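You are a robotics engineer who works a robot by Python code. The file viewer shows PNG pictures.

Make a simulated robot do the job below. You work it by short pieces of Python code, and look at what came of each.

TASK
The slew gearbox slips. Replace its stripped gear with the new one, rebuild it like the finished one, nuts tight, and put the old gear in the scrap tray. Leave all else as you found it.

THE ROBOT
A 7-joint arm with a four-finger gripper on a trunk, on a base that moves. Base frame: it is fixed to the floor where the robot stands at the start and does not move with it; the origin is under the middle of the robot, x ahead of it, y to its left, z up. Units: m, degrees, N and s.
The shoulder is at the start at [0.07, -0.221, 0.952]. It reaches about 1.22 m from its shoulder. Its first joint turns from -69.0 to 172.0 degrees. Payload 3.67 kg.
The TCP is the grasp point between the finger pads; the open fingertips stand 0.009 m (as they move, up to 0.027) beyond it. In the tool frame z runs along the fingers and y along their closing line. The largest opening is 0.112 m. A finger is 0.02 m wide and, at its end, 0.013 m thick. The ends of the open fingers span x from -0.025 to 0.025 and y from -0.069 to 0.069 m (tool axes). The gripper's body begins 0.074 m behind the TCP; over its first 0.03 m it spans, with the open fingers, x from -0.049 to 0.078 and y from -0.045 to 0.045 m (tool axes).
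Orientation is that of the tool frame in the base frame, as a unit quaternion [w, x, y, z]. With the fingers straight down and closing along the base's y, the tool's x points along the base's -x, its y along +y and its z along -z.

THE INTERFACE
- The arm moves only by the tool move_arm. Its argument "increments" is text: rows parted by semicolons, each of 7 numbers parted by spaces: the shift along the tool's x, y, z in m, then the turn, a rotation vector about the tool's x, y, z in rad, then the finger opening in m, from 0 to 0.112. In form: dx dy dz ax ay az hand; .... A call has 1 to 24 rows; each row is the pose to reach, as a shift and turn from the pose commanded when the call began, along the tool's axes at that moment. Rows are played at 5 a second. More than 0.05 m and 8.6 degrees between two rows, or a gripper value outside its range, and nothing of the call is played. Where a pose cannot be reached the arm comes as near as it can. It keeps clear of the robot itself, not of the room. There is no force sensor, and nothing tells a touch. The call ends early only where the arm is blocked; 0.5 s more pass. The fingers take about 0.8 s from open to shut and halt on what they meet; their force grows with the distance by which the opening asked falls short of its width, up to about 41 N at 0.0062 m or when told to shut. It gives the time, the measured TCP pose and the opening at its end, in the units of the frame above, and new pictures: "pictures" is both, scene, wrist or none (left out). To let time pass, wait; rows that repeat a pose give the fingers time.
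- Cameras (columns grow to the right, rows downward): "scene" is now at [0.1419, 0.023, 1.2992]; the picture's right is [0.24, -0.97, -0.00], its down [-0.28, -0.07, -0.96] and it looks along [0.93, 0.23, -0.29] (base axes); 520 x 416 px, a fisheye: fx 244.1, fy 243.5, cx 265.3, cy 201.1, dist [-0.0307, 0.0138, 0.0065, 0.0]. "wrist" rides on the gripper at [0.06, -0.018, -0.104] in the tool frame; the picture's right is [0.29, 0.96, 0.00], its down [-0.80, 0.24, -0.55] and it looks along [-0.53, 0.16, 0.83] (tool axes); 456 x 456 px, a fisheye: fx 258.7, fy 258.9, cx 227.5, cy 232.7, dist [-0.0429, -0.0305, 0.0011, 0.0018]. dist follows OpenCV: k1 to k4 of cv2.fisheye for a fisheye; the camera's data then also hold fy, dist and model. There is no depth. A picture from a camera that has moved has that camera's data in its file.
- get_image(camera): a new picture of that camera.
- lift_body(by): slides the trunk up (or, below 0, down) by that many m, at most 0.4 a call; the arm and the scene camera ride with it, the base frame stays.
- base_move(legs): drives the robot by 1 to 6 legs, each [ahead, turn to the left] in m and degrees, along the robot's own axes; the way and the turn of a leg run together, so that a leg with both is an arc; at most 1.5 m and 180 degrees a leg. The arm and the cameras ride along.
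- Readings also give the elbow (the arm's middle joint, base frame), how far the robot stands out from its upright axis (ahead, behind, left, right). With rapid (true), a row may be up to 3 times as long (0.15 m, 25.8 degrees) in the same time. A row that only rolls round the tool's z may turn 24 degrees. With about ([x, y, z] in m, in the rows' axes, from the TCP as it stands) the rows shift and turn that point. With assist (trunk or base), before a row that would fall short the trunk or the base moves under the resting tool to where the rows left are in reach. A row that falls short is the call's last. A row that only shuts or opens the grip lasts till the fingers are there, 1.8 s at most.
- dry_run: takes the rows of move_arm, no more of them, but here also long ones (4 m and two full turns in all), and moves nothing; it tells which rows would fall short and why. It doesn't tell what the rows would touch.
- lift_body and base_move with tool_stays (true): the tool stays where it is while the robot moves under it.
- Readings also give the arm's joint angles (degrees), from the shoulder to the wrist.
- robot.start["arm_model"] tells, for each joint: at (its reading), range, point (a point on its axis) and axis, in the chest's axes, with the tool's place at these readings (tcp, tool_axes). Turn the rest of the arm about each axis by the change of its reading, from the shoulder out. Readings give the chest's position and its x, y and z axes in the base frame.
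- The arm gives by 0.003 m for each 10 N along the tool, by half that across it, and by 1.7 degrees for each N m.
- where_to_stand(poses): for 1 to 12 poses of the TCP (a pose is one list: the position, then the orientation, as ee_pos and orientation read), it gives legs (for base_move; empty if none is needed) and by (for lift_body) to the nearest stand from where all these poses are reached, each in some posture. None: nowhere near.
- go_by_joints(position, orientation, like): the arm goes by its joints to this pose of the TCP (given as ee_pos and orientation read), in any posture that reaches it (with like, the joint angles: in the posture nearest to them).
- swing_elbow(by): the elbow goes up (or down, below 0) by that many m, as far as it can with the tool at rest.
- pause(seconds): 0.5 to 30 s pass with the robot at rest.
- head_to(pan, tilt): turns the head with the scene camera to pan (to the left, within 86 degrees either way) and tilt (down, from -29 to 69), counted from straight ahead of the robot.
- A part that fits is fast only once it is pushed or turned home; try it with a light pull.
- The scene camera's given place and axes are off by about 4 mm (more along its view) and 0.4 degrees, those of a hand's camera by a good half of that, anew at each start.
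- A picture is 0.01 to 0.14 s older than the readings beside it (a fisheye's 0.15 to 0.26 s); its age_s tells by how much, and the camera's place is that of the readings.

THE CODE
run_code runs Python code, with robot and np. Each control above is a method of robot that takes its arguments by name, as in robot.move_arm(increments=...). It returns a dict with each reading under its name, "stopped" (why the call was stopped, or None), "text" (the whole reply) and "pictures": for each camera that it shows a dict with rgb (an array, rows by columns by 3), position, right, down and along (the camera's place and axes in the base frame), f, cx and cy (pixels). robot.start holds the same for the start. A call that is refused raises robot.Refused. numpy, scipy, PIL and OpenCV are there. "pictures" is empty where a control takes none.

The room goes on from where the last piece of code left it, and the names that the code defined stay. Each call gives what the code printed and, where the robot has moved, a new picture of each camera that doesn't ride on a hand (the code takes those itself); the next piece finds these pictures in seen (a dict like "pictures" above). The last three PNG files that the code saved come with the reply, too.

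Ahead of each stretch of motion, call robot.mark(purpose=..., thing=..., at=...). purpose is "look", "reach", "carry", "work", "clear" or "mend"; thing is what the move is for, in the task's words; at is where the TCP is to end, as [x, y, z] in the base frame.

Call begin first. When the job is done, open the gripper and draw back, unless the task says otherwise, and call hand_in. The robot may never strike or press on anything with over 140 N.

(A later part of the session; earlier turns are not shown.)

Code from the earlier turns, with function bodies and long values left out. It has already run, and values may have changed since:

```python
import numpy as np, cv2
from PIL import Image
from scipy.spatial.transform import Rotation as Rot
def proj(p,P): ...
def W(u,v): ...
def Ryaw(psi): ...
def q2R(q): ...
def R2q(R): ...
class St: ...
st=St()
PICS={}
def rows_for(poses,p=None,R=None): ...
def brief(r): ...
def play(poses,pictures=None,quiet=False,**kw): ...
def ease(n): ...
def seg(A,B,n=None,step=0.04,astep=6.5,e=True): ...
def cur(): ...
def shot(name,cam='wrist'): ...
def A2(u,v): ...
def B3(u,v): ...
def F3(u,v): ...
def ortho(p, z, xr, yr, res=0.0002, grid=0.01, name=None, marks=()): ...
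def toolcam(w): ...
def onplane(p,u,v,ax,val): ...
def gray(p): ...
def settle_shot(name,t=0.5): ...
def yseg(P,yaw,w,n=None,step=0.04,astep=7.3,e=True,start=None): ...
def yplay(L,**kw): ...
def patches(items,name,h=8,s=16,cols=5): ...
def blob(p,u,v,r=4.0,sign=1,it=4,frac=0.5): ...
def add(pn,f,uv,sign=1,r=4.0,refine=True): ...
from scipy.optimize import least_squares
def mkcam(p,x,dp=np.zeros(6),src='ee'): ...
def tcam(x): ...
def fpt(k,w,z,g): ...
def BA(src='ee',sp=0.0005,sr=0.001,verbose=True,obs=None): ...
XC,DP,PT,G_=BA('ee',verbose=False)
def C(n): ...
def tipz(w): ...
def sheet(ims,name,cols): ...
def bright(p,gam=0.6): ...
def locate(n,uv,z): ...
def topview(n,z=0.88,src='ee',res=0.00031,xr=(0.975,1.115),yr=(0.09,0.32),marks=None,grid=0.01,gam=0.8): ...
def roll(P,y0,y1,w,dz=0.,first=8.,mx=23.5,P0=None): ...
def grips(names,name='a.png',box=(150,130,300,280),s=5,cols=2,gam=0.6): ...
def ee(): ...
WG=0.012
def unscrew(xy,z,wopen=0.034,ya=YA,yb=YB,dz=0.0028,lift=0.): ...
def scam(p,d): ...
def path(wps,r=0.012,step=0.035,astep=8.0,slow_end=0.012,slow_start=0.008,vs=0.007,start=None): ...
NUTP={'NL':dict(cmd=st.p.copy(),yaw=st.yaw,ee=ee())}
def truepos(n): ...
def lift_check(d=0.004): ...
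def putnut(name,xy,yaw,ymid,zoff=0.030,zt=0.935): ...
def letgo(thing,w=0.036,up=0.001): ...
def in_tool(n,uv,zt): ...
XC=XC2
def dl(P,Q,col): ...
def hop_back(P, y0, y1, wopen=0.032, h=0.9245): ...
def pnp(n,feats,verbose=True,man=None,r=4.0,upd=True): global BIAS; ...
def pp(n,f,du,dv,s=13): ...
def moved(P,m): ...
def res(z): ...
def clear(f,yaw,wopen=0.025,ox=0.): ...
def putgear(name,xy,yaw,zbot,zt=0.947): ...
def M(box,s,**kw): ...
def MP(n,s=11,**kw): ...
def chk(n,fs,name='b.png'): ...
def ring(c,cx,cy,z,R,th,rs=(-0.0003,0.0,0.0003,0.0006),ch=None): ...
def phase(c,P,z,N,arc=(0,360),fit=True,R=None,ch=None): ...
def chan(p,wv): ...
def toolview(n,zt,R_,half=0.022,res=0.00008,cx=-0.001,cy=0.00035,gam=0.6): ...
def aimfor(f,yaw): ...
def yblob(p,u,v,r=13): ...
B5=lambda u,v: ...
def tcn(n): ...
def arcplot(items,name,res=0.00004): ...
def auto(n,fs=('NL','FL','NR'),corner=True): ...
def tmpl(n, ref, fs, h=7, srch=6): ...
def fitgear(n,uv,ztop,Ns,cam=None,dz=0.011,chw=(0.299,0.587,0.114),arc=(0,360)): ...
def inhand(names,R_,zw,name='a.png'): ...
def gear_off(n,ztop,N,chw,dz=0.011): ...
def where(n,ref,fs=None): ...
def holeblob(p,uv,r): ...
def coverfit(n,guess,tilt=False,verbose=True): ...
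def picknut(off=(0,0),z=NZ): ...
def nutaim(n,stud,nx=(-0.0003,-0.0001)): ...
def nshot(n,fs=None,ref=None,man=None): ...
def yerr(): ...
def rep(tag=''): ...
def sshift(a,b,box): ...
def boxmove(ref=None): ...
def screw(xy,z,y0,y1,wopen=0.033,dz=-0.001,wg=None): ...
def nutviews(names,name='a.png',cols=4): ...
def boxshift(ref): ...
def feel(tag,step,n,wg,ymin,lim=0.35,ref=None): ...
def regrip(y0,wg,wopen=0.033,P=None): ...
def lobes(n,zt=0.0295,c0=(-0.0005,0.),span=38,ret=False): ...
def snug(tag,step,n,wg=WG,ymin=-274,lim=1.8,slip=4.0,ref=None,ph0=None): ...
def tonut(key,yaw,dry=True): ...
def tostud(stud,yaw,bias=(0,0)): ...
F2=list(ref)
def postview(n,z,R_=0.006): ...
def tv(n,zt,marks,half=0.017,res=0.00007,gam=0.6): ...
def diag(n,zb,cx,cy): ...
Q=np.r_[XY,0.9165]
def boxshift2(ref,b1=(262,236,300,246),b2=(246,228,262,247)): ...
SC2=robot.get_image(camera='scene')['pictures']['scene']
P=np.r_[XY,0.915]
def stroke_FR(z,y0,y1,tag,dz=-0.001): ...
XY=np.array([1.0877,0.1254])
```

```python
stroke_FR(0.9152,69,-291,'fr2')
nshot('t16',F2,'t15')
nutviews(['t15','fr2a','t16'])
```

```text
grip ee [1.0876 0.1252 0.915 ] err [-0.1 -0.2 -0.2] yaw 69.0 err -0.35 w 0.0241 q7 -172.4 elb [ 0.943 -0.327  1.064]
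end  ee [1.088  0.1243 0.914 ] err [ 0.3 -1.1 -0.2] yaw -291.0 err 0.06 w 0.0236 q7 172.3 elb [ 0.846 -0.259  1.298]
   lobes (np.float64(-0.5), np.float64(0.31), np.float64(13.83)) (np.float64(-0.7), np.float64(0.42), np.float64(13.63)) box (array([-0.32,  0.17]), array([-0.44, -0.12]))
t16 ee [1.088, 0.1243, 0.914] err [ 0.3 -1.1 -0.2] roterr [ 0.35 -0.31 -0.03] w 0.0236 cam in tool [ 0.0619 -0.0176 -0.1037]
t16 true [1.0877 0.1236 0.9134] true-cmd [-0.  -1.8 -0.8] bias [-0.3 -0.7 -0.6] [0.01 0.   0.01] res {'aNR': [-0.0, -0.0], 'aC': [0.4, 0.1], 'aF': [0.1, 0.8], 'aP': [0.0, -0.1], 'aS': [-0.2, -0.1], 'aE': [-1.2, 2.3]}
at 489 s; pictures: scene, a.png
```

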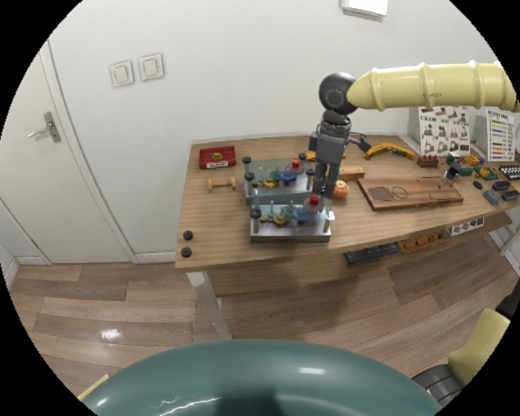

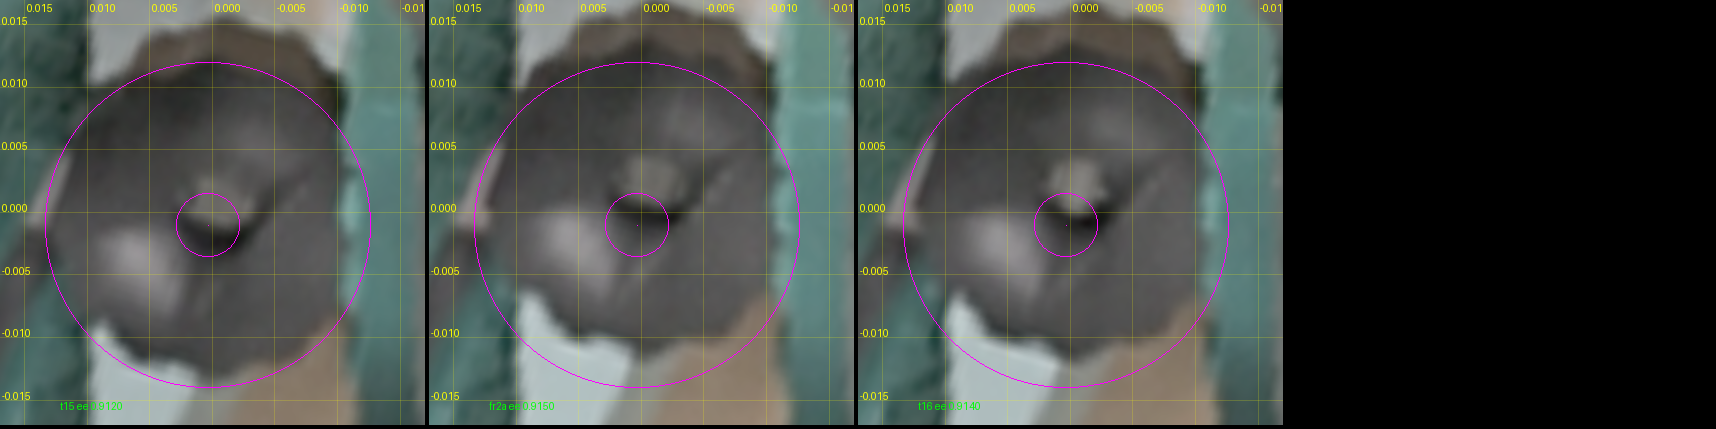

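```python
def tighten(tag,steps,ref,ymin=-274):
    p=shot(tag+'_'); ph0=lobes(tag+'_')[0]; names=[tag+'_']; stop=0
    for i,step in enumerate(steps):
        y=max(ymin,st.yaw-step); dy=st.yaw-y
        if dy<3: break
        n=max(2,int(np.ceil(dy/12))); yplay([(st.p,st.yaw-dy*(k+1)/n,WG) for k in range(n)],quiet=True)
        r=robot.pause(seconds=0.5); st.last=r; nm='%s%d'%(tag,i); p=shot(nm); p['yaw']=st.yaw; names.append(nm)
        e=yerr(); bl,br=boxshift2(ref); ph=lobes(nm); s=(ph0-ph[0]+4)%30-4; ph0=ph[0]
        print(nm,'yaw %.0f err %.2f'%(st.yaw,e),'w',st.last['width'],'lobes',[float(x) for x in ph],'slip %.1f of %.0f'%(s,dy),'box',bl,br)
        if e>1.8 or np.abs(br).max()>0.9 or np.abs(bl).max()>0.7: print('box/torque'); break
        if dy<25 and s>0.8*dy: print('stopped turning'); break
    return names
SC3=robot.get_image(camera='scene')['pictures']['scene']
P=np.r_[XY+[0,-0.0004],0.9135]
yplay(hop_back(P,st.yaw,-111),quiet=True); rep('grip')
nm=tighten('fr3',[50,18,18,18,18],SC3)
nutviews(nm,cols=3)
```

```text
grip ee [1.0881 0.122  0.9136] err [ 0.4 -3.   0.1] yaw -111.0 err -0.19 w 0.0236 q7 3.0 elb [ 0.906 -0.324  1.16 ]
fr30 yaw -161 err 0.11 w 0.0236 lobes [-7.4, 0.42, 12.44] slip 6.4 of 50 box [ 0.   -0.13] [-0.11 -0.09]
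fr31 yaw -179 err 0.60 w 0.023 lobes [7.8, 0.41, 12.61] slip 14.8 of 18 box [ 0.02 -0.11] [-0.09 -0.15]
stopped turning
at 496 s; pictures: scene, a.png
```

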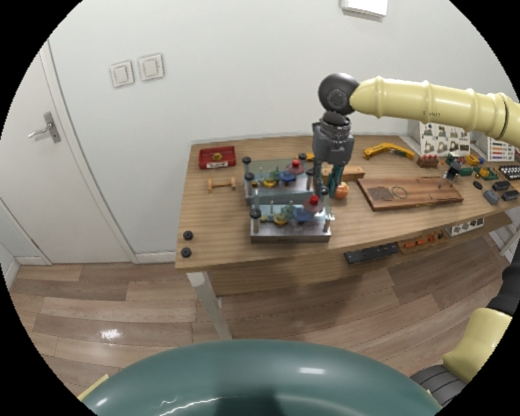

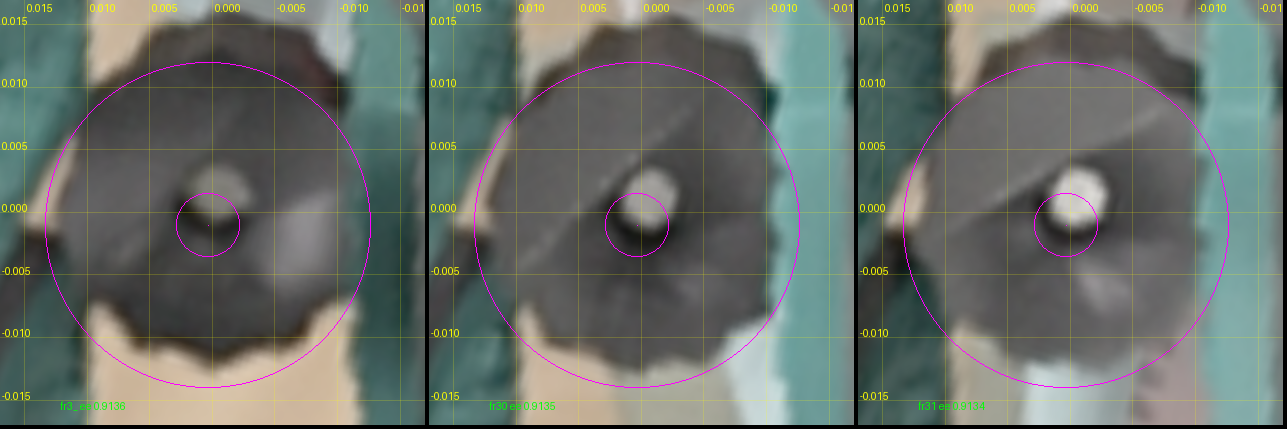

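```python
def tighten(tag,steps,ref,ymin=-274):
    p=shot(tag+'_'); ph0=lobes(tag+'_')[0]; names=[tag+'_']; hist=[]
    for i,step in enumerate(steps):
        y=max(ymin,st.yaw-step); dy=st.yaw-y
        if dy<3: break
        n=max(2,int(np.ceil(dy/12))); yplay([(st.p,st.yaw-dy*(k+1)/n,WG) for k in range(n)],quiet=True)
        r=robot.pause(seconds=0.5); st.last=r; nm='%s%d'%(tag,i); p=shot(nm); p['yaw']=st.yaw; names.append(nm)
        e=yerr(); bl,br=boxshift2(ref); ph=lobes(nm); s=(ph0-ph[0]+4)%30-4; ph0=ph[0]; hist.append((dy,s))
        print(nm,'yaw %.0f err %.2f'%(st.yaw,e),'w',st.last['width'],'lobes',[float(x) for x in ph],'slip %.1f of %.0f'%(s,dy),'box',bl,br)
        if e>1.8 or np.abs(br).max()>0.9 or np.abs(bl).max()>0.7: print('box/torque'); break
        h=np.array(hist[-2:])
        if len(h)==2 and h[:,0].max()<25 and h[:,1].sum()>0.85*h[:,0].sum() and h[:,1].sum()>29: print('stopped turning'); break
    return names
nm=tighten('fr4',[18,18,18],SC3)
nutviews(nm,cols=4)
```

```text
fr40 yaw -197 err 1.13 w 0.023 lobes [6.6, 0.4, 12.55] slip 1.3 of 18 box [ 0.12 -0.14] [0.03 0.03]
fr41 yaw -215 err 0.92 w 0.023 lobes [3.5, 0.42, 12.48] slip 3.1 of 18 box [ 0.04 -0.07] [0.1  0.13]
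fr42 yaw -233 err 0.28 w 0.0226 lobes [-14.2, 0.32, 12.58] slip 17.7 of 18 box [-0.05 -0.11] [0.   0.24]
at 500 s; pictures: scene, a.png
```

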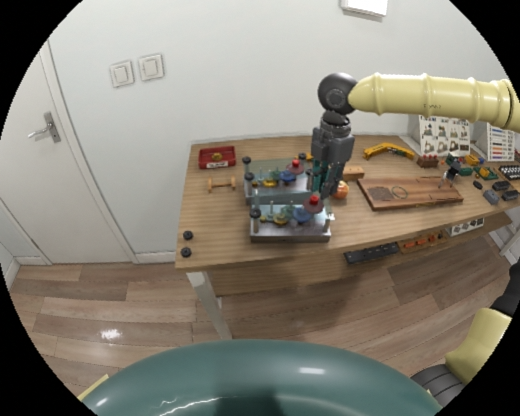

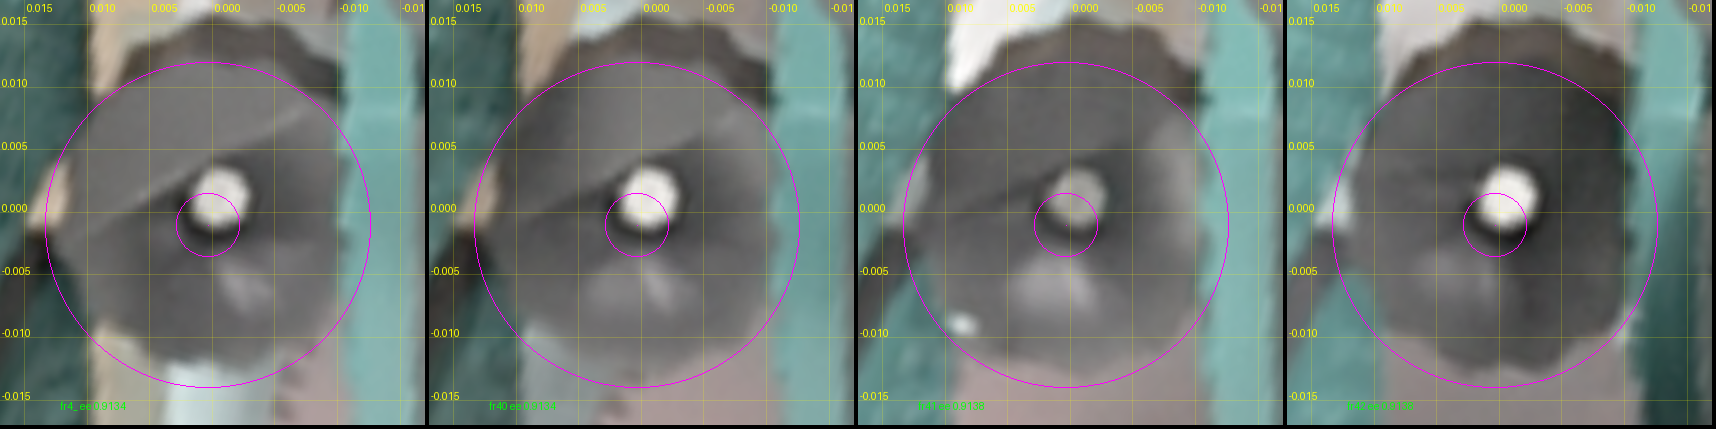

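```python
def tonut(key,yaw):
    n0=NUTP[key]['ee']; A=np.array([n0[0],n0[1],0.856]); P=st.p.copy(); y0=st.yaw
    d=A[:2]-P[:2]; D=np.linalg.norm(d); m=A[:2]-d/D*0.03
    L=path([(np.r_[P[:2],0.946],y0+2,0.033),(np.r_[m,0.942],yaw-(yaw-y0)*0.14,0.038),(np.r_[A[:2],0.90],yaw,0.038),(A,yaw,0.038)],r=[0.012,0.03,0.02],astep=18,step=0.045,slow_start=0.004,start=(P,y0,0.032))
    for p,y,w in L: print(np.round(p,3),round(y,1),round(w,3))
    t=robot.dry_run(increments=rows_for([(p,Ryaw(y),w) for p,y,w in L[:24]]))['text']; print(t); assert 'every row' in t
    robot.mark(purpose='clear',thing='nut',at=list(st.p+[0,0,0.03]))
    yplay([(st.p,st.yaw,0.032)],quiet=True)
    robot.mark(purpose='reach',thing='nut',at=[n0[0],n0[1],0.829])
    yplay(L,quiet=True,rapid=True); rep()
tonut('NR',-80)
p=settle_shot('t17')
Image.fromarray(bright(p,0.8)['rgb']).resize((912,912),Image.BICUBIC).save('b.png')
sheet([tv(n,PICS[n]['ee'][2]-0.809,[(0,0,0.013),(0,0,0.003)]) for n in ['t17','t8','t1']],'a.png',3)
```

```text
[1.088 0.125 0.921] -232.6 0.032
[1.088 0.125 0.936] -231.6 0.033
[1.075 0.152 0.946] -219.1 0.033
[1.057 0.191 0.945] -201.8 0.034
[1.038 0.23  0.945] -184.5 0.035
[1.02  0.269 0.944] -167.1 0.035
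[1.001 0.308 0.943] -149.8 0.036
[0.983 0.348 0.943] -132.4 0.037
[0.964 0.387 0.942] -115.1 0.037
[0.948 0.421 0.932] -97.8 0.038
[0.939 0.441 0.902] -82.9 0.038
[0.937 0.445 0.881] -80.0 0.038
[0.937 0.445 0.87 ] -80.0 0.038
[0.937 0.445 0.863] -80.0 0.038
[0.937 0.445 0.856] -80.0 0.038
every row is in reach
 ee [0.9373 0.445  0.8551] err [ 0.2  0.2 -0.9] yaw -80.0 err -0.02 w 0.0368 q7 7.8 elb [ 1.052 -0.017  1.157]
t17 ee [0.9365, 0.4448, 0.855] err [-0.6  0.  -1. ] roterr [ 0.    0.   -0.02] w 0.0368 cam in tool [ 0.0595 -0.0189 -0.1042]
at 504 s; pictures: scene, b.png, a.png
```

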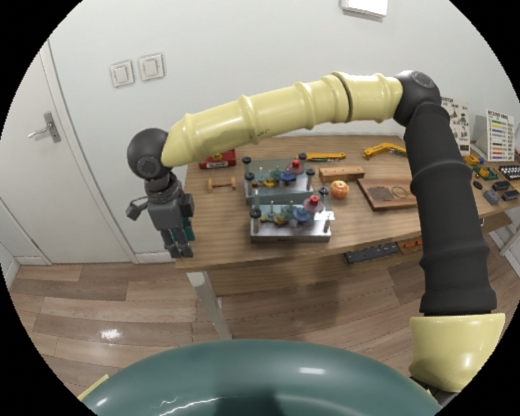

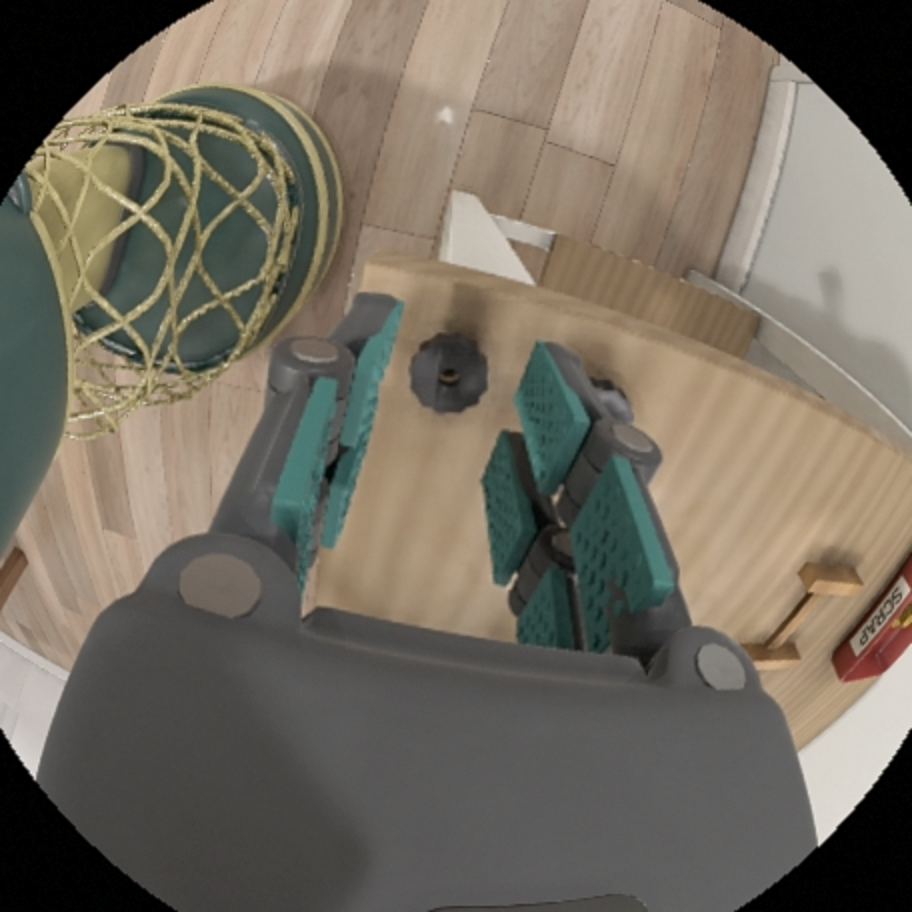

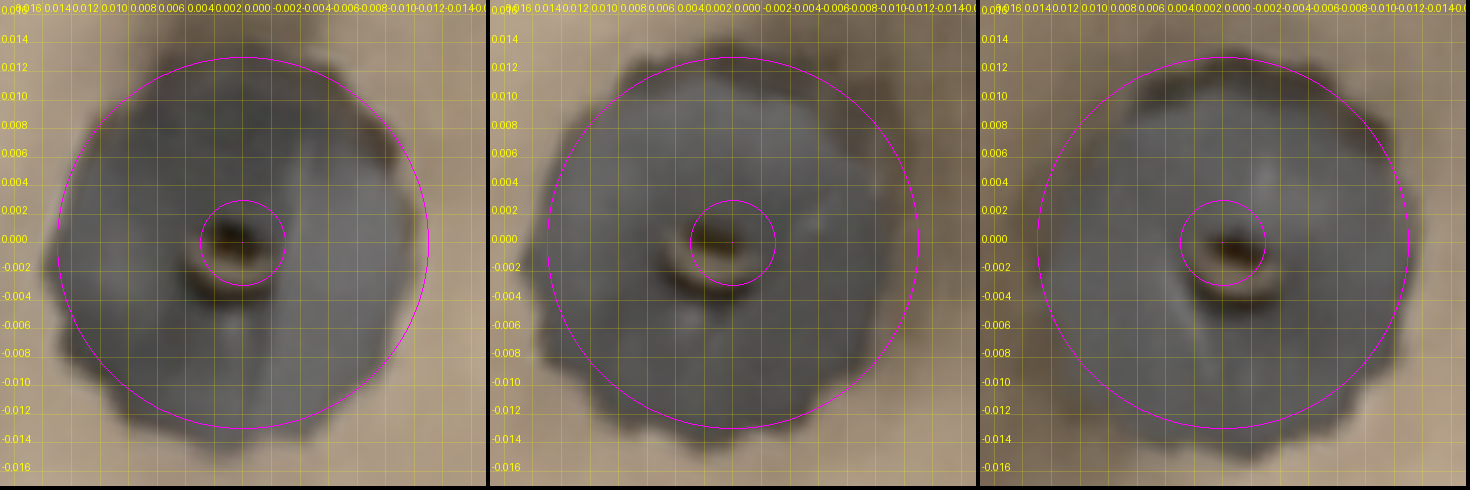

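```python
w=picknut((-0.0016,0.0008),0.829)
assert 0.02<w<0.027
tostud('FL',78,bias=(0,0.0012))
p=nshot('t18')
Image.fromarray(bright(p,0.8)['rgb']).resize((912,912),Image.BICUBIC).save('a.png')
BIAS=np.zeros(3); chk('t18',['W','Y','G','B','R','M','NL'])
```

```text
grip [0.9375 0.4437 0.8283] 0.024
[0.938 0.443 0.836] -78.8 0.012
[0.938 0.443 0.85 ] -76.4 0.012
[0.941 0.44  0.882] -68.0 0.012
[0.952 0.428 0.917] -51.2 0.012
[0.964 0.414 0.941] -34.4 0.012
[0.98  0.397 0.948] -17.6 0.012
[0.998 0.378 0.948] -0.8 0.012
[1.015 0.358 0.948] 16.0 0.012
[1.032 0.339 0.948] 32.8 0.012
[1.049 0.32  0.948] 49.6 0.012
[1.067 0.301 0.948] 66.4 0.012
[1.078 0.289 0.942] 77.3 0.012
[1.079 0.288 0.932] 78.0 0.012
[1.079 0.288 0.926] 78.0 0.012
every row is in reach
 ee [1.0765 0.2883 0.9246] err [-2.   0.5 -0.9] yaw 78.0 err 0.07 w 0.024 q7 -168.3 elb [ 1.041 -0.184  1.057]
t18 ee [1.0768, 0.2876, 0.9246] err [-1.7 -0.2 -0.9] roterr [ 0.09  0.07 -0.02] w 0.024 cam in tool [ 0.0624 -0.0188 -0.1035]
at 509 s; pictures: scene, a.png, b.png
```

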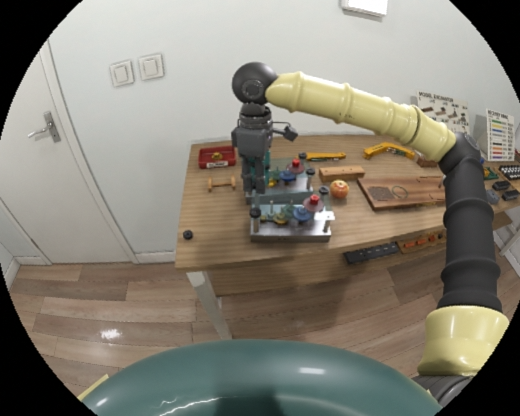

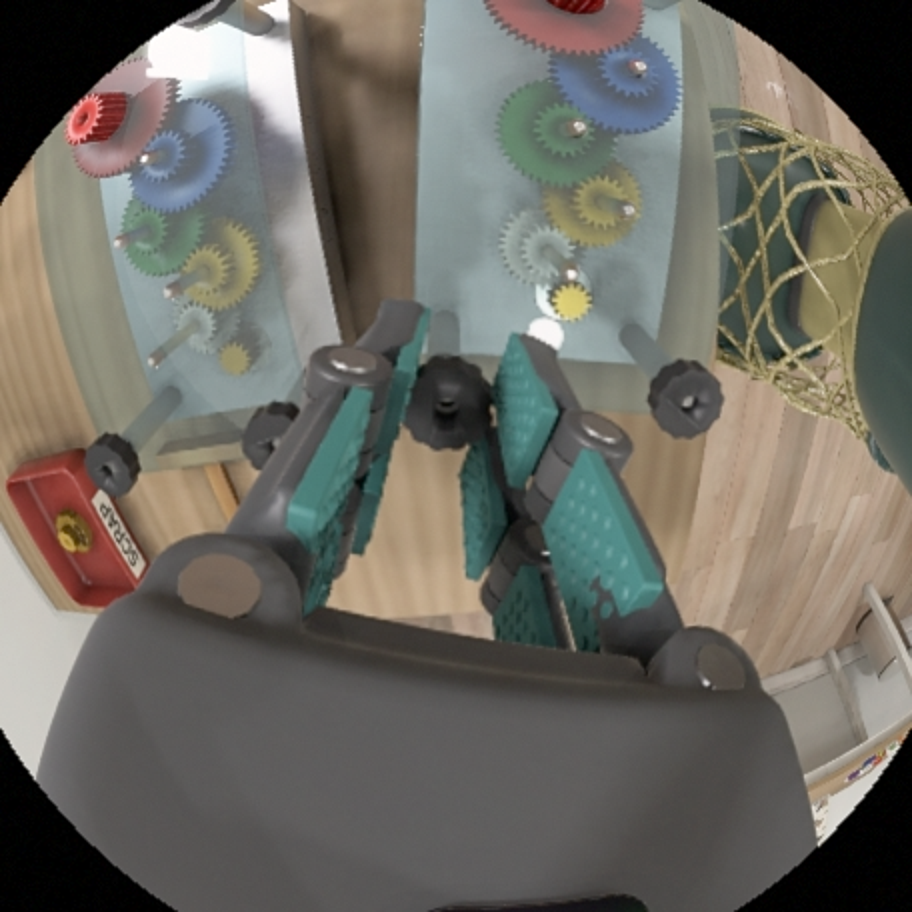

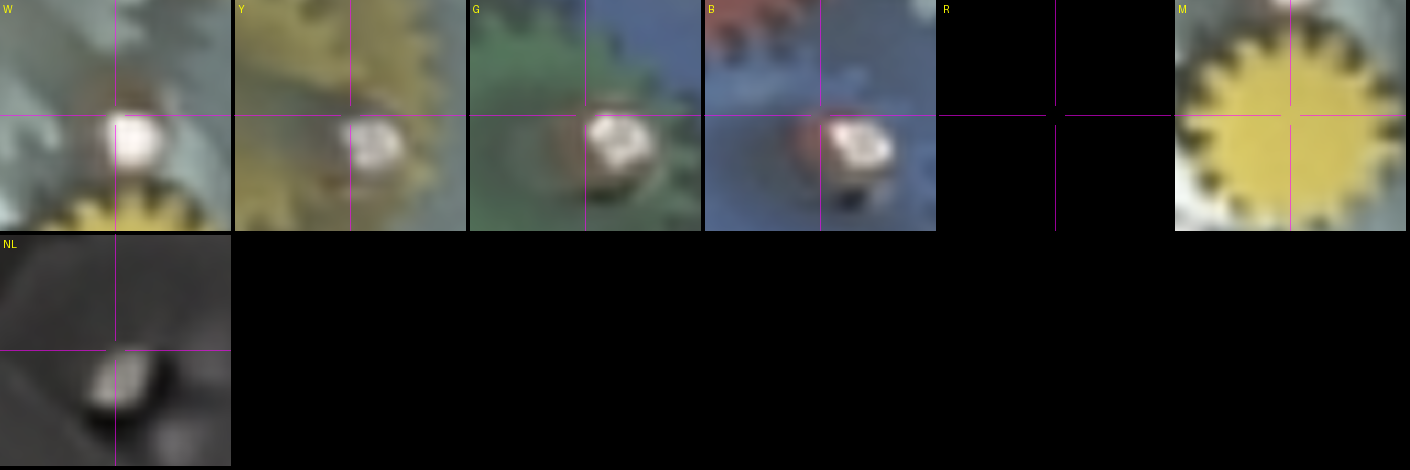

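```python
man=MP('t18',W=(16,24),Y=(22,27),G=(34,22),B=(40,27),M=(1,9),NL=(3,29))
p=PICS['t18']; fs=list(man); obs=np.array([man[f] for f in fs]); X=np.array([PT[f] for f in fs])
s=least_squares(lambda d:np.r_[((proj(mkcam(p,XC,d),X)-obs)/0.3).ravel(),d[:2]/0.003,(d[2]+0.0003)/0.0008,d[3:5]/0.0012,d[5]/0.03],np.zeros(6),x_scale=0.001,loss='cauchy'); d=s.x
print(np.round(d[:3]*1000,1),np.degrees(d[3:]),dict(zip(fs,np.round(proj(mkcam(p,XC,d),X)-obs,1).tolist())))
DP['t18']=d; p['obs']=dict(zip(fs,obs))
Rt=Rot.from_rotvec(d[3:]).as_matrix()@p['eR']
print('stud in tool mm',Rt.T@(PT['FL']-truepos('t18'))*1000, truepos('t18'))
sheet(diag('t18',0.030,0.,0.)+diag('t2',0.0304,-0.0011,0.),'a.png',3)
```

```text
[ 0.4 -0.5 -0.4] [0.0056 0.006  0.9313] {'W': [0.1, -0.2], 'Y': [0.1, 0.0], 'G': [-0.1, -0.0], 'B': [-0.1, 0.0], 'M': [0.6, 0.9], 'NL': [-0.2, 0.1]}
stud in tool mm [ 0.2549 -1.4474 33.6986] [1.0772 0.2871 0.9242]
at 509 s; pictures: a.png
```

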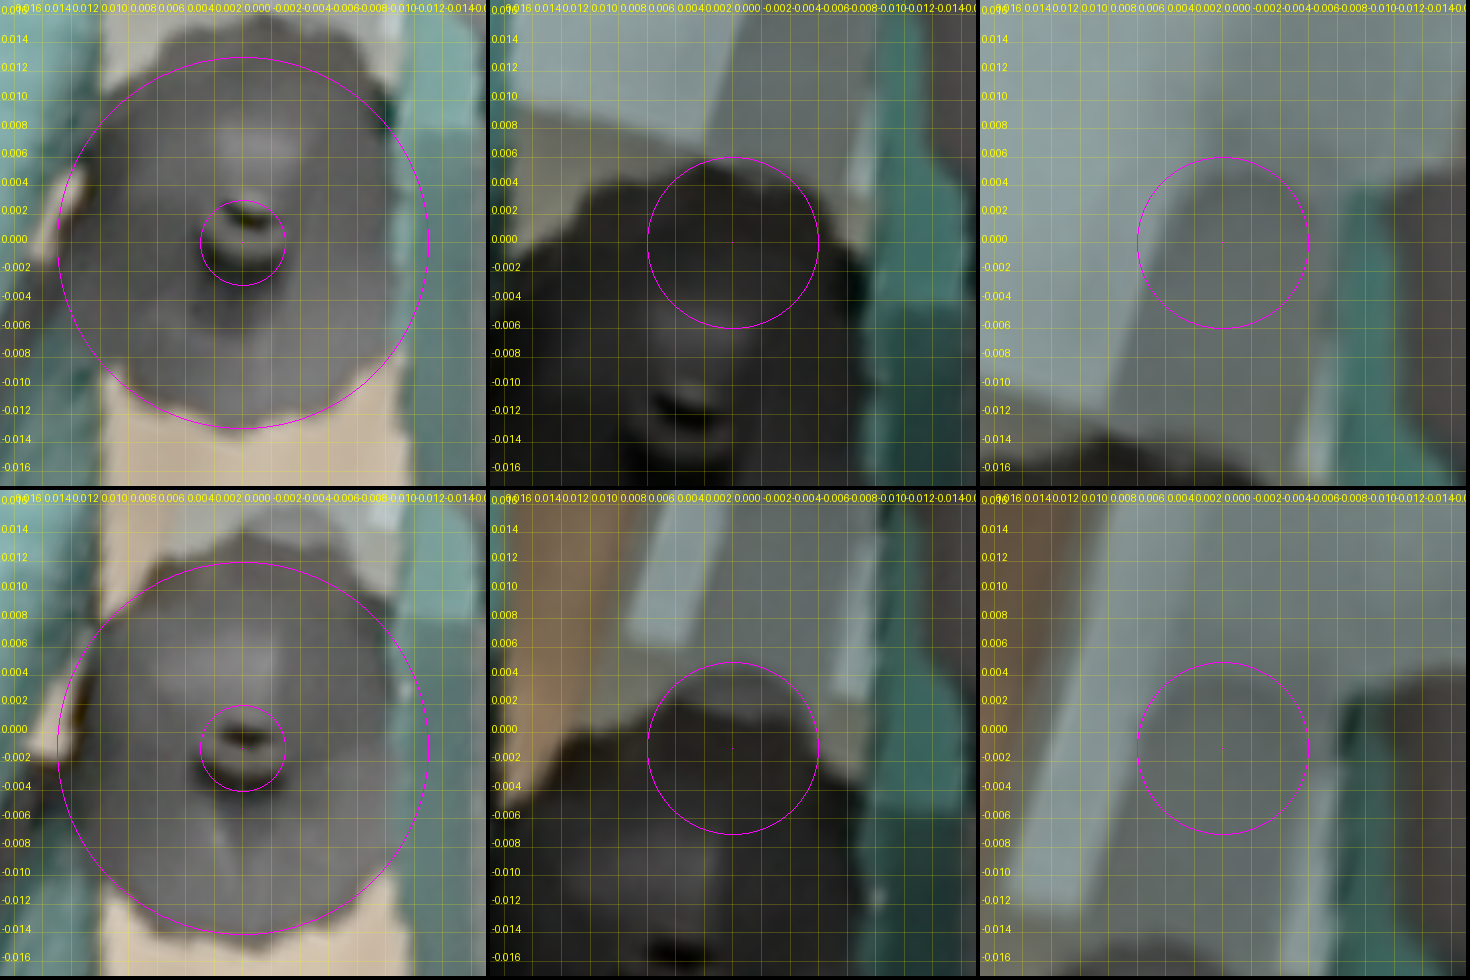

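```python
Rz=Rot.from_rotvec([0,0,-d[5]]).as_matrix(); T0=truepos('t18').copy()
for k in ['NL','FL','NR','FR','W','Y','G','B','R','Rpin','M','cNL','cNR']:
    PT[k]=T0+Rz@(PT[k]-T0)
DP['t18']=np.r_[d[:5],0.]; BIAS=d[:3].copy(); print(PT['FL'],PT['NR'])
F3=['W','Y','G','B','NL']
P=st.p+np.array([0.0016,-0.0003,0]); P[2]=0.9165
yplay([(np.r_[P[:2],0.9225],st.yaw,WG),(np.r_[P[:2],0.9195],st.yaw,WG),(P,st.yaw,WG)],quiet=True)
nshot('t19',F3,'t18'); nutaim('t19','FL',(0.0002,0))
nutviews(['t18','t19','t3'])
```

```text
[1.0785 0.2866 0.8905] [1.0055 0.1185 0.8892]
t19 ee [1.0805, 0.2874, 0.9141] err [ 0.4 -0.1 -2.4] roterr [ 0.36  0.29 -0.02] w 0.024 cam in tool [ 0.0617 -0.0167 -0.1035]
t19 true [1.0789 0.2877 0.9144] true-cmd [-1.2  0.1 -2.1] bias [-1.6  0.3  0.3] [0.   0.   0.05] res {'W': [0.6, 0.2], 'Y': [0.1, 0.2], 'G': [-0.2, -0.1], 'B': [-0.2, -0.1], 'NL': [0.1, -0.1]}
   to go mm [-0.4 -0.9] above aim mm -2.1
at 511 s; pictures: scene, a.png
```

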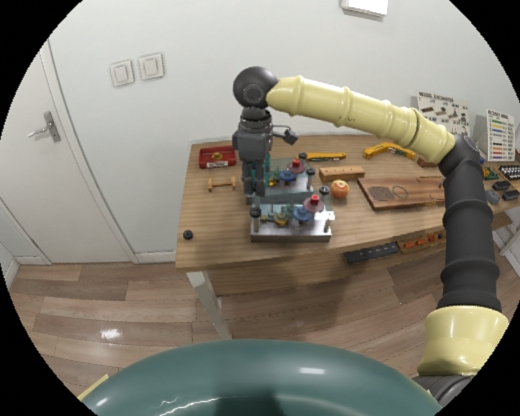

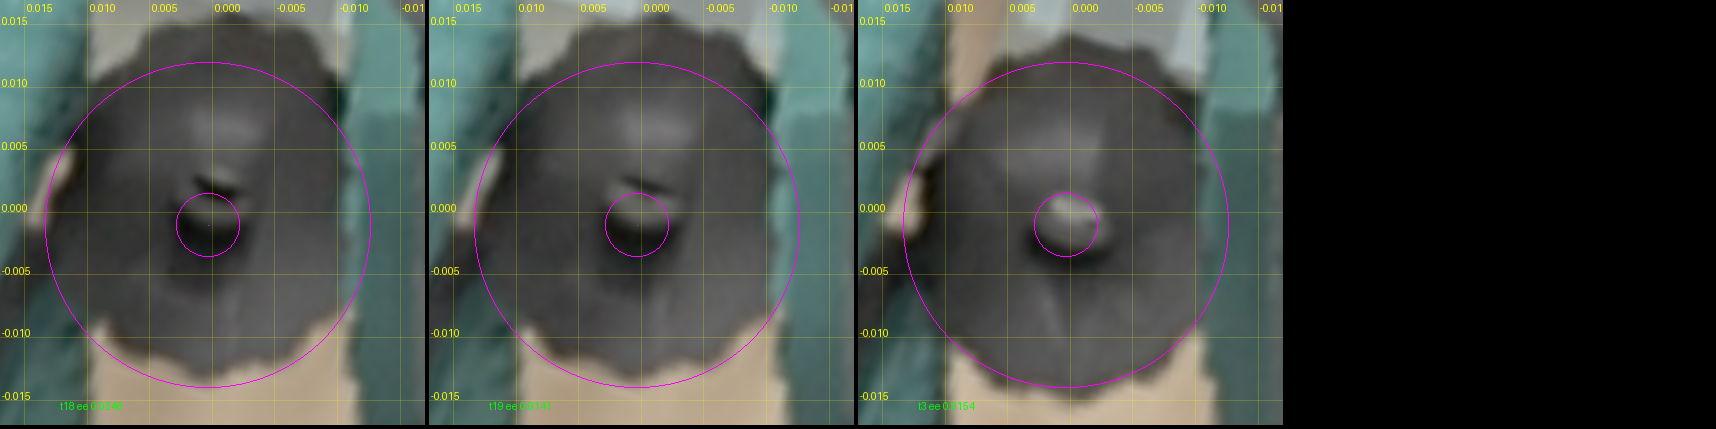

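```python
robot.mark(purpose='work',thing='nut',at=[PT['FL'][0],PT['FL'][1],0.912])
SC2=robot.get_image(camera='scene')['pictures']['scene']
XY=st.p[:2]+[-0.0004,-0.0005]; P=np.r_[XY,0.9148]
yplay([(P,st.yaw,WG)]+roll(P,78,-281,WG,dz=-0.001),quiet=True); rep()
nshot('t20',F3,'t19'); nutaim('t20','FL',(0.0002,0)); print(lobes('t19'),lobes('t20'),boxshift2(SC2))
def stroke(z,y0,y1,tag,dz=-0.001,wopen=0.033):
    P=np.r_[XY,z]
    yplay([(st.p,st.yaw,wopen)]+roll(P,st.yaw,y0,wopen)+[(P,y0,WG)],quiet=True); rep('grip')
    p=shot(tag+'a')
    yplay(roll(P,y0,y1,WG,dz=dz),quiet=True); rep('end ')
    p=shot(tag+'b'); a,b=lobes(tag+'a'),lobes(tag+'b'); bs=boxshift2(SC2); print('   lobes',[float(x) for x in a],[float(x) for x in b],'box',bs)
    return yerr()<0.4 and abs((a[0]-b[0]+15)%30-15)<4 and np.abs(bs).max()<1.0
if abs(truepos('t20')[2]-0.913)<0.0015:
    ok=stroke(0.915,78,-281,'fl0')
nshot('t21',F3,'t20'); nutaim('t21','FL',(0.0002,0))
nutviews(['t19','t20','t21'])
```

```text
ee [1.0801 0.2873 0.913 ] err [ 0.4  0.3 -0.8] yaw -281.0 err -0.28 w 0.0234 q7 170.3 elb [ 0.899 -0.109  1.336]
t20 ee [1.0801, 0.2872, 0.913] err [ 0.4  0.2 -0.8] roterr [ 0.32 -0.03 -0.45] w 0.0234 cam in tool [ 0.062  -0.0175 -0.1051]
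t20 true [1.0788 0.2876 0.9131] true-cmd [-0.9  0.5 -0.7] bias [-1.3  0.4  0.1] [ 0.   -0.    0.03] res {'W': [0.7, 0.3], 'Y': [-0.0, 0.1], 'G': [0.0, -0.0], 'B': [-0.5, -0.2], 'NL': [0.1, -0.1]}
   to go mm [-0.3 -0.8] above aim mm -0.7
(np.float64(-2.2), np.float64(0.44), np.float64(12.68)) (np.float64(-1.1), np.float64(0.42), np.float64(12.59)) (array([-0.15,  0.03]), array([-0.2 , -0.13]))
grip ee [1.0798 0.2863 0.9156] err [ 0.1 -0.7  0.6] yaw 78.0 err 0.14 w 0.0234 q7 -168.6 elb [ 1.041 -0.186  1.048]
end  ee [1.0788 0.2859 0.9147] err [-0.9 -1.1  0.7] yaw -281.0 err -0.45 w 0.0234 q7 170.2 elb [ 0.897 -0.114  1.341]
   lobes [-6.2, 0.41, 11.69] [-3.8, 0.5, 11.55] box (array([-0.24, -0.2 ]), array([-0.31, -0.27]))
t21 ee [1.0788, 0.2859, 0.9147] err [-0.9 -1.1  0.7] roterr [ 0.23 -0.1  -0.2 ] w 0.0234 cam in tool [ 0.0618 -0.0181 -0.104 ]
t21 true [1.0785 0.2861 0.9142] true-cmd [-1.2 -1.   0.2] bias [-0.3  0.2 -0.5] [ 0.   -0.    0.01] res {'W': [0.9, 0.4], 'Y': [-0.1, -0.1], 'G': [0.0, -0.0], 'B': [-0.0, -0.0], 'NL': [-0.0, -0.1]}
   to go mm [0.1 0.8] above aim mm 0.2
at 524 s; pictures: scene, a.png
```

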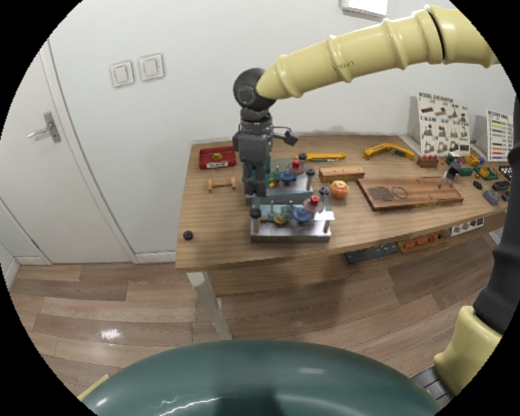

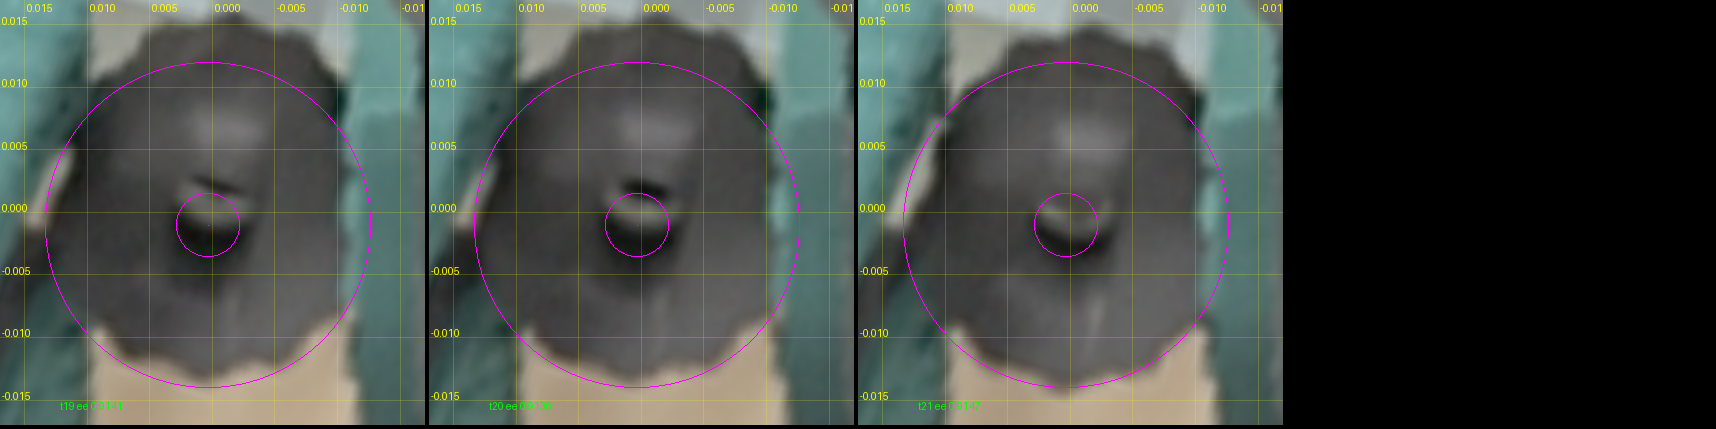

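```python
XY=XY+[0,0.0002]
ok=stroke(0.9137,78,-281,'fl1')
if ok: ok=stroke(0.9135,78,-281,'fl2')
print(ok)
if ok:
    ph=lobes('fl2b')[0]; y0=-281+120+(9-ph)%30
    if y0>-140: y0-=30
    SC3=robot.get_image(camera='scene')['pictures']['scene']
    regrip(y0,WG,P=np.r_[XY,0.9125])
    nm=tighten('fl3',[65,20,20,16],SC3,ymin=-281)
    nutviews(nm,cols=5)
```

```text
grip ee [1.0789 0.2851 0.9123] err [-0.8 -2.1 -1.4] yaw 78.0 err -0.02 w 0.0239 q7 -168.3 elb [ 1.042 -0.184  1.05 ]
end  ee [1.0797 0.2865 0.9127] err [-0.  -0.7  0. ] yaw -281.0 err -0.12 w 0.0235 q7 169.6 elb [ 0.894 -0.109  1.342]
   lobes [-6.1, 0.36, 10.9] [-3.3, 0.39, 10.85] box (array([-0.29, -0.19]), array([-0.33, -0.24]))
grip ee [1.0792 0.2864 0.9146] err [-0.5 -0.8  1.1] yaw 78.0 err 0.39 w 0.0235 q7 -168.8 elb [ 1.04  -0.183  1.051]
end  ee [1.0803 0.2871 0.9132] err [ 0.6 -0.1  0.7] yaw -281.0 err -0.28 w 0.0235 q7 169.5 elb [ 0.893 -0.109  1.341]
   lobes [-4.9, 0.48, 12.44] [-3.5, 0.45, 12.37] box (array([-0.25, -0.24]), array([-0.35, -0.15]))
True
grip ee [1.08   0.2868 0.9137] err [ 0.3 -0.4  1.2] yaw -148.5 err 0.08 w 0.0235 q7 50.5 elb [ 0.98  -0.179  1.21 ]
fl30 yaw -214 err 0.26 w 0.0235 lobes [-6.3, 0.43, 12.5] slip 10.9 of 65 box [-0.19  0.15] [-0.1   0.17]
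fl31 yaw -234 err 0.68 w 0.0233 lobes [9.9, 0.45, 12.07] slip 13.8 of 20 box [-0.11  0.18] [0.   0.18]
fl32 yaw -254 err 1.32 w 0.0233 lobes [5.1, 0.37, 12.21] slip 4.8 of 20 box [-0.36  0.2 ] [-0.37  0.14]
fl33 yaw -270 err 1.61 w 0.0233 lobes [3.0, 0.38, 12.22] slip 2.1 of 16 box [-0.31  0.13] [-0.35  0.16]
at 550 s; pictures: scene
```

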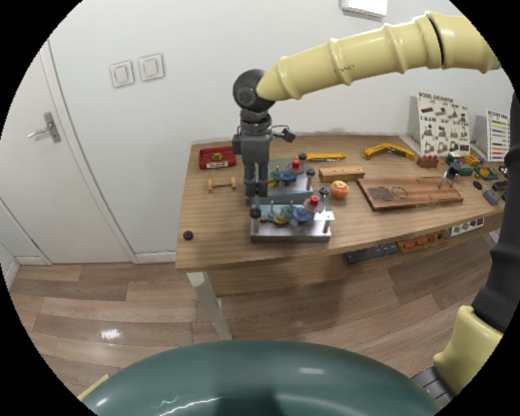

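```python
nutviews(nm,'c.png',cols=3)
tonut('FR',-130)
p=settle_shot('t22')
Image.fromarray(bright(p,0.8)['rgb']).resize((912,912),Image.BICUBIC).save('b.png')
sheet([tv(n,PICS[n]['ee'][2]-0.809,[(0,0,0.013),(0,0,0.003)]) for n in ['t22','t17']],'a.png',2)
```

```text
[1.08  0.287 0.92 ] -269.1 0.032
[1.08  0.287 0.936] -268.1 0.033
[1.071 0.304 0.946] -253.2 0.034
[1.059 0.325 0.945] -235.6 0.034
[1.048 0.346 0.944] -218.1 0.035
[1.037 0.367 0.944] -200.5 0.036
[1.026 0.388 0.943] -183.0 0.037
[1.014 0.409 0.942] -165.4 0.037
[1.003 0.431 0.933] -147.9 0.038
[0.992 0.451 0.904] -133.0 0.038
[0.99  0.455 0.881] -130.0 0.038
[0.99  0.455 0.87 ] -130.0 0.038
[0.99  0.455 0.863] -130.0 0.038
[0.99  0.455 0.856] -130.0 0.038
every row is in reach
 ee [0.9911 0.454  0.8561] err [ 1.2 -0.8  0.1] yaw -130.0 err 0.05 w 0.0379 q7 49.7 elb [ 1.037 -0.014  1.182]
t22 ee [0.9912, 0.4539, 0.8562] err [ 1.3 -0.9  0.2] roterr [-0.1  -0.05  0.05] w 0.0379 cam in tool [ 0.0581 -0.0177 -0.1052]
at 554 s; pictures: scene, c.png, b.png, a.png
```

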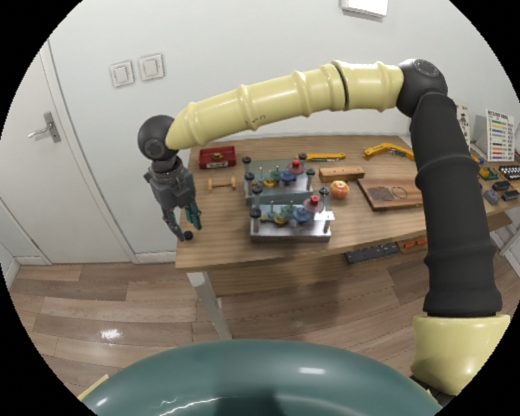

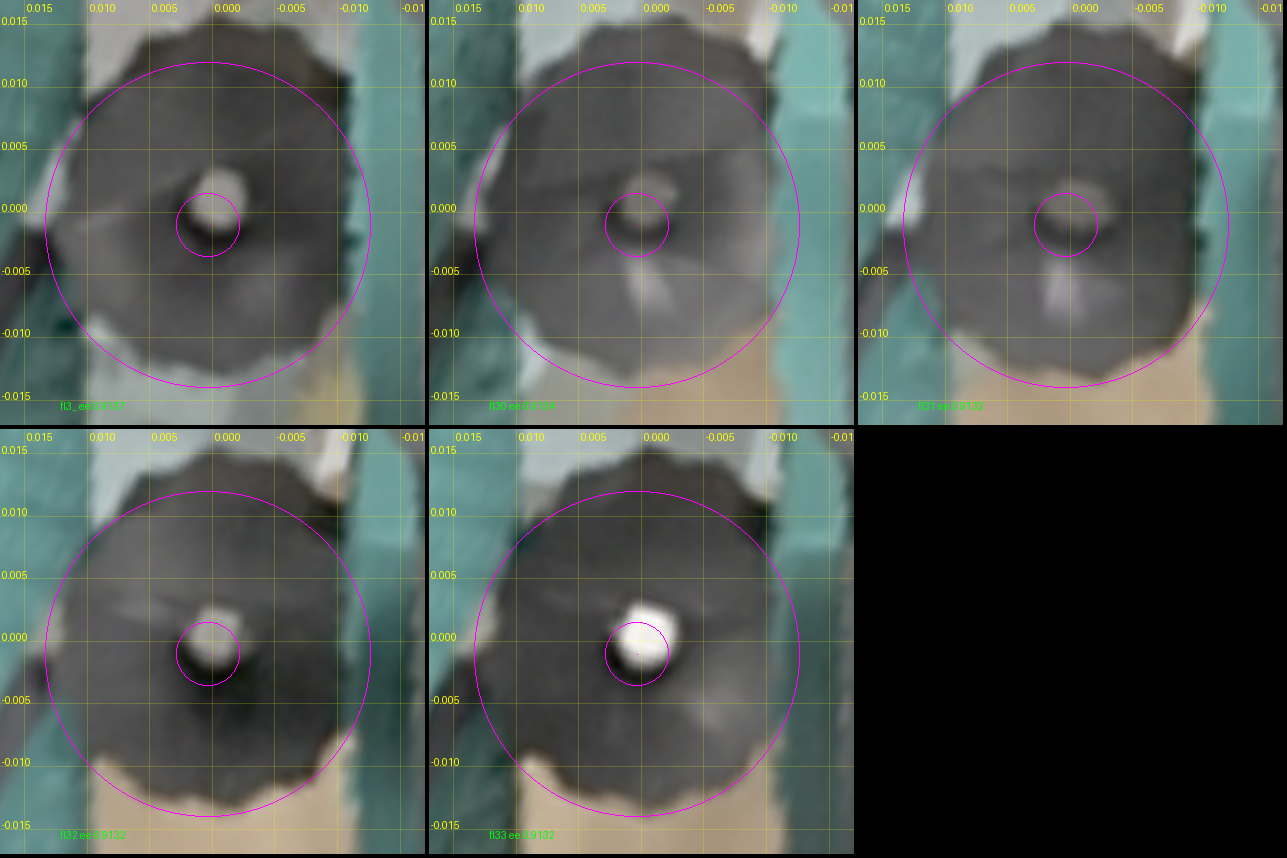

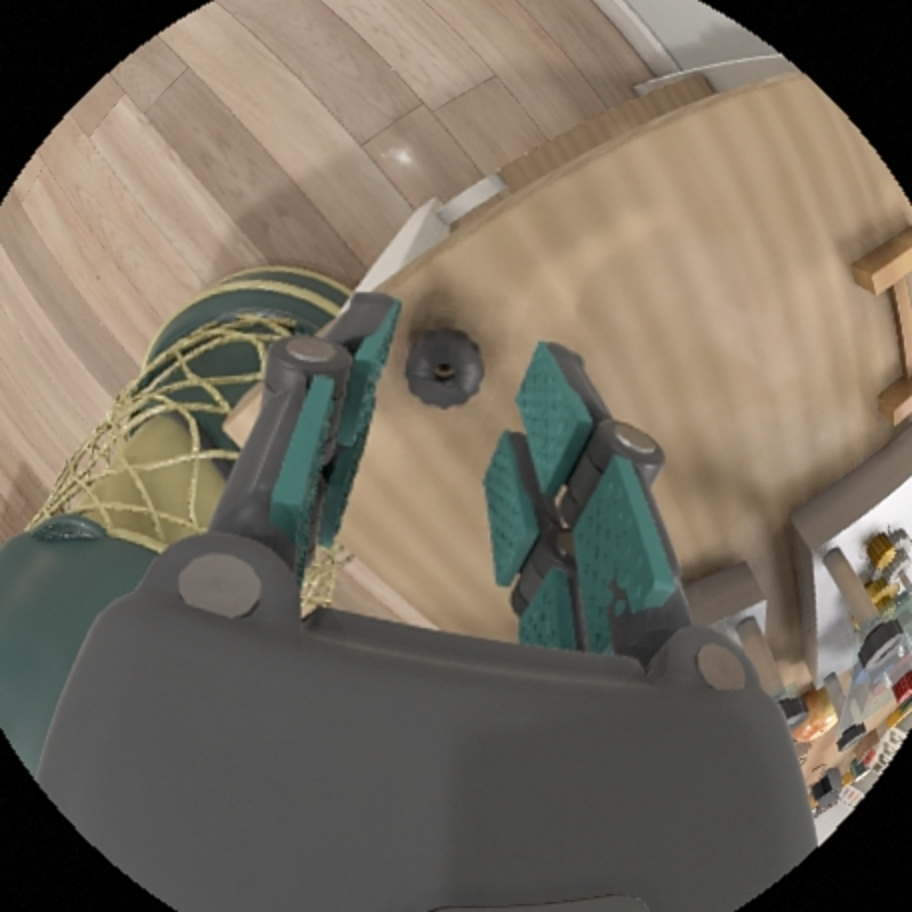

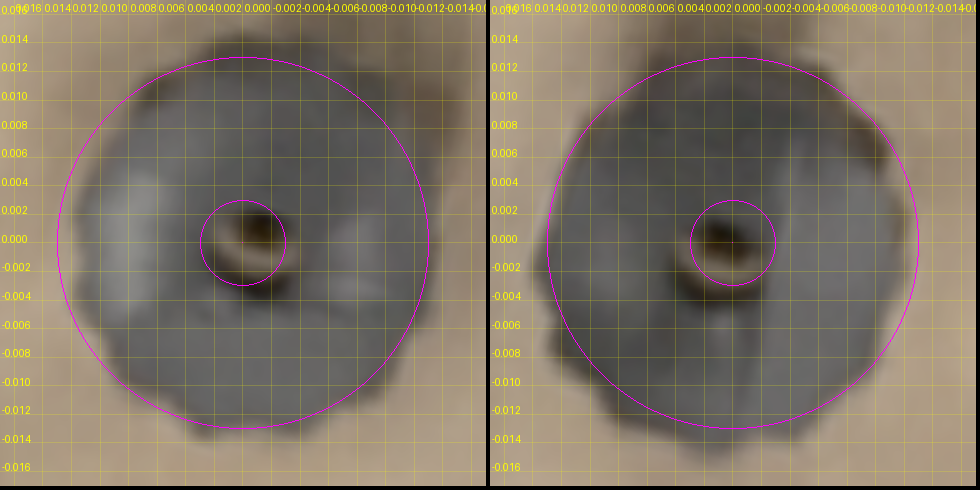

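```python
w=picknut((-0.0007,-0.0008),0.829)
assert 0.02<w<0.027
tostud('NR',78,bias=(0.0003,0.001))
p=nshot('t23')
box=(100,100,380,300)
ims=[Image.fromarray(bright(PICS[n],0.9)['rgb']).crop(box).resize((1120,800),Image.BICUBIC) for n in ['n3c','t23']]
sheet(ims,'a.png',1); print(PICS['n3c']['ee'],PICS['n3c']['cmd'][0])
DP['t23']=np.zeros(6); DP['n3c']=np.zeros(6)
sheet(diag('t23',0.030,0.,0.)+diag('n3c',0.031,0,0.),'b.png',3)
```

```text
grip [0.9899 0.4525 0.8288] 0.0232
[0.989 0.455 0.837] -128.3 0.012
[0.989 0.455 0.853] -124.6 0.012
[0.989 0.449 0.887] -111.5 0.012
[0.99  0.436 0.915] -93.7 0.012
[0.991 0.42  0.938] -75.8 0.012
[0.992 0.392 0.948] -58.0 0.012
[0.994 0.356 0.948] -40.1 0.012
[0.996 0.321 0.948] -22.3 0.012
[0.997 0.285 0.948] -4.4 0.012
[0.999 0.249 0.948] 13.4 0.012
[1.001 0.213 0.948] 31.3 0.012
[1.003 0.177 0.948] 49.1 0.012
[1.005 0.142 0.948] 66.6 0.012
[1.006 0.122 0.943] 77.0 0.012
[1.006 0.12  0.932] 78.0 0.012
[1.006 0.12  0.926] 78.0 0.012
every row is in reach
 ee [1.0041 0.1183 0.9266] err [-1.7 -1.2  1.1] yaw 78.0 err -0.09 w 0.0232 q7 -171.6 elb [ 0.941 -0.34   1.021]
t23 ee [1.0041, 0.1178, 0.9261] err [-1.7 -1.7  0.6] roterr [ 0.06 -0.25 -0.09] w 0.0232 cam in tool [ 0.0625 -0.0185 -0.103 ]
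[1.0077 0.1197 0.9179] [1.0074 0.1226 0.9185]
at 560 s; pictures: scene, a.png, b.png
```

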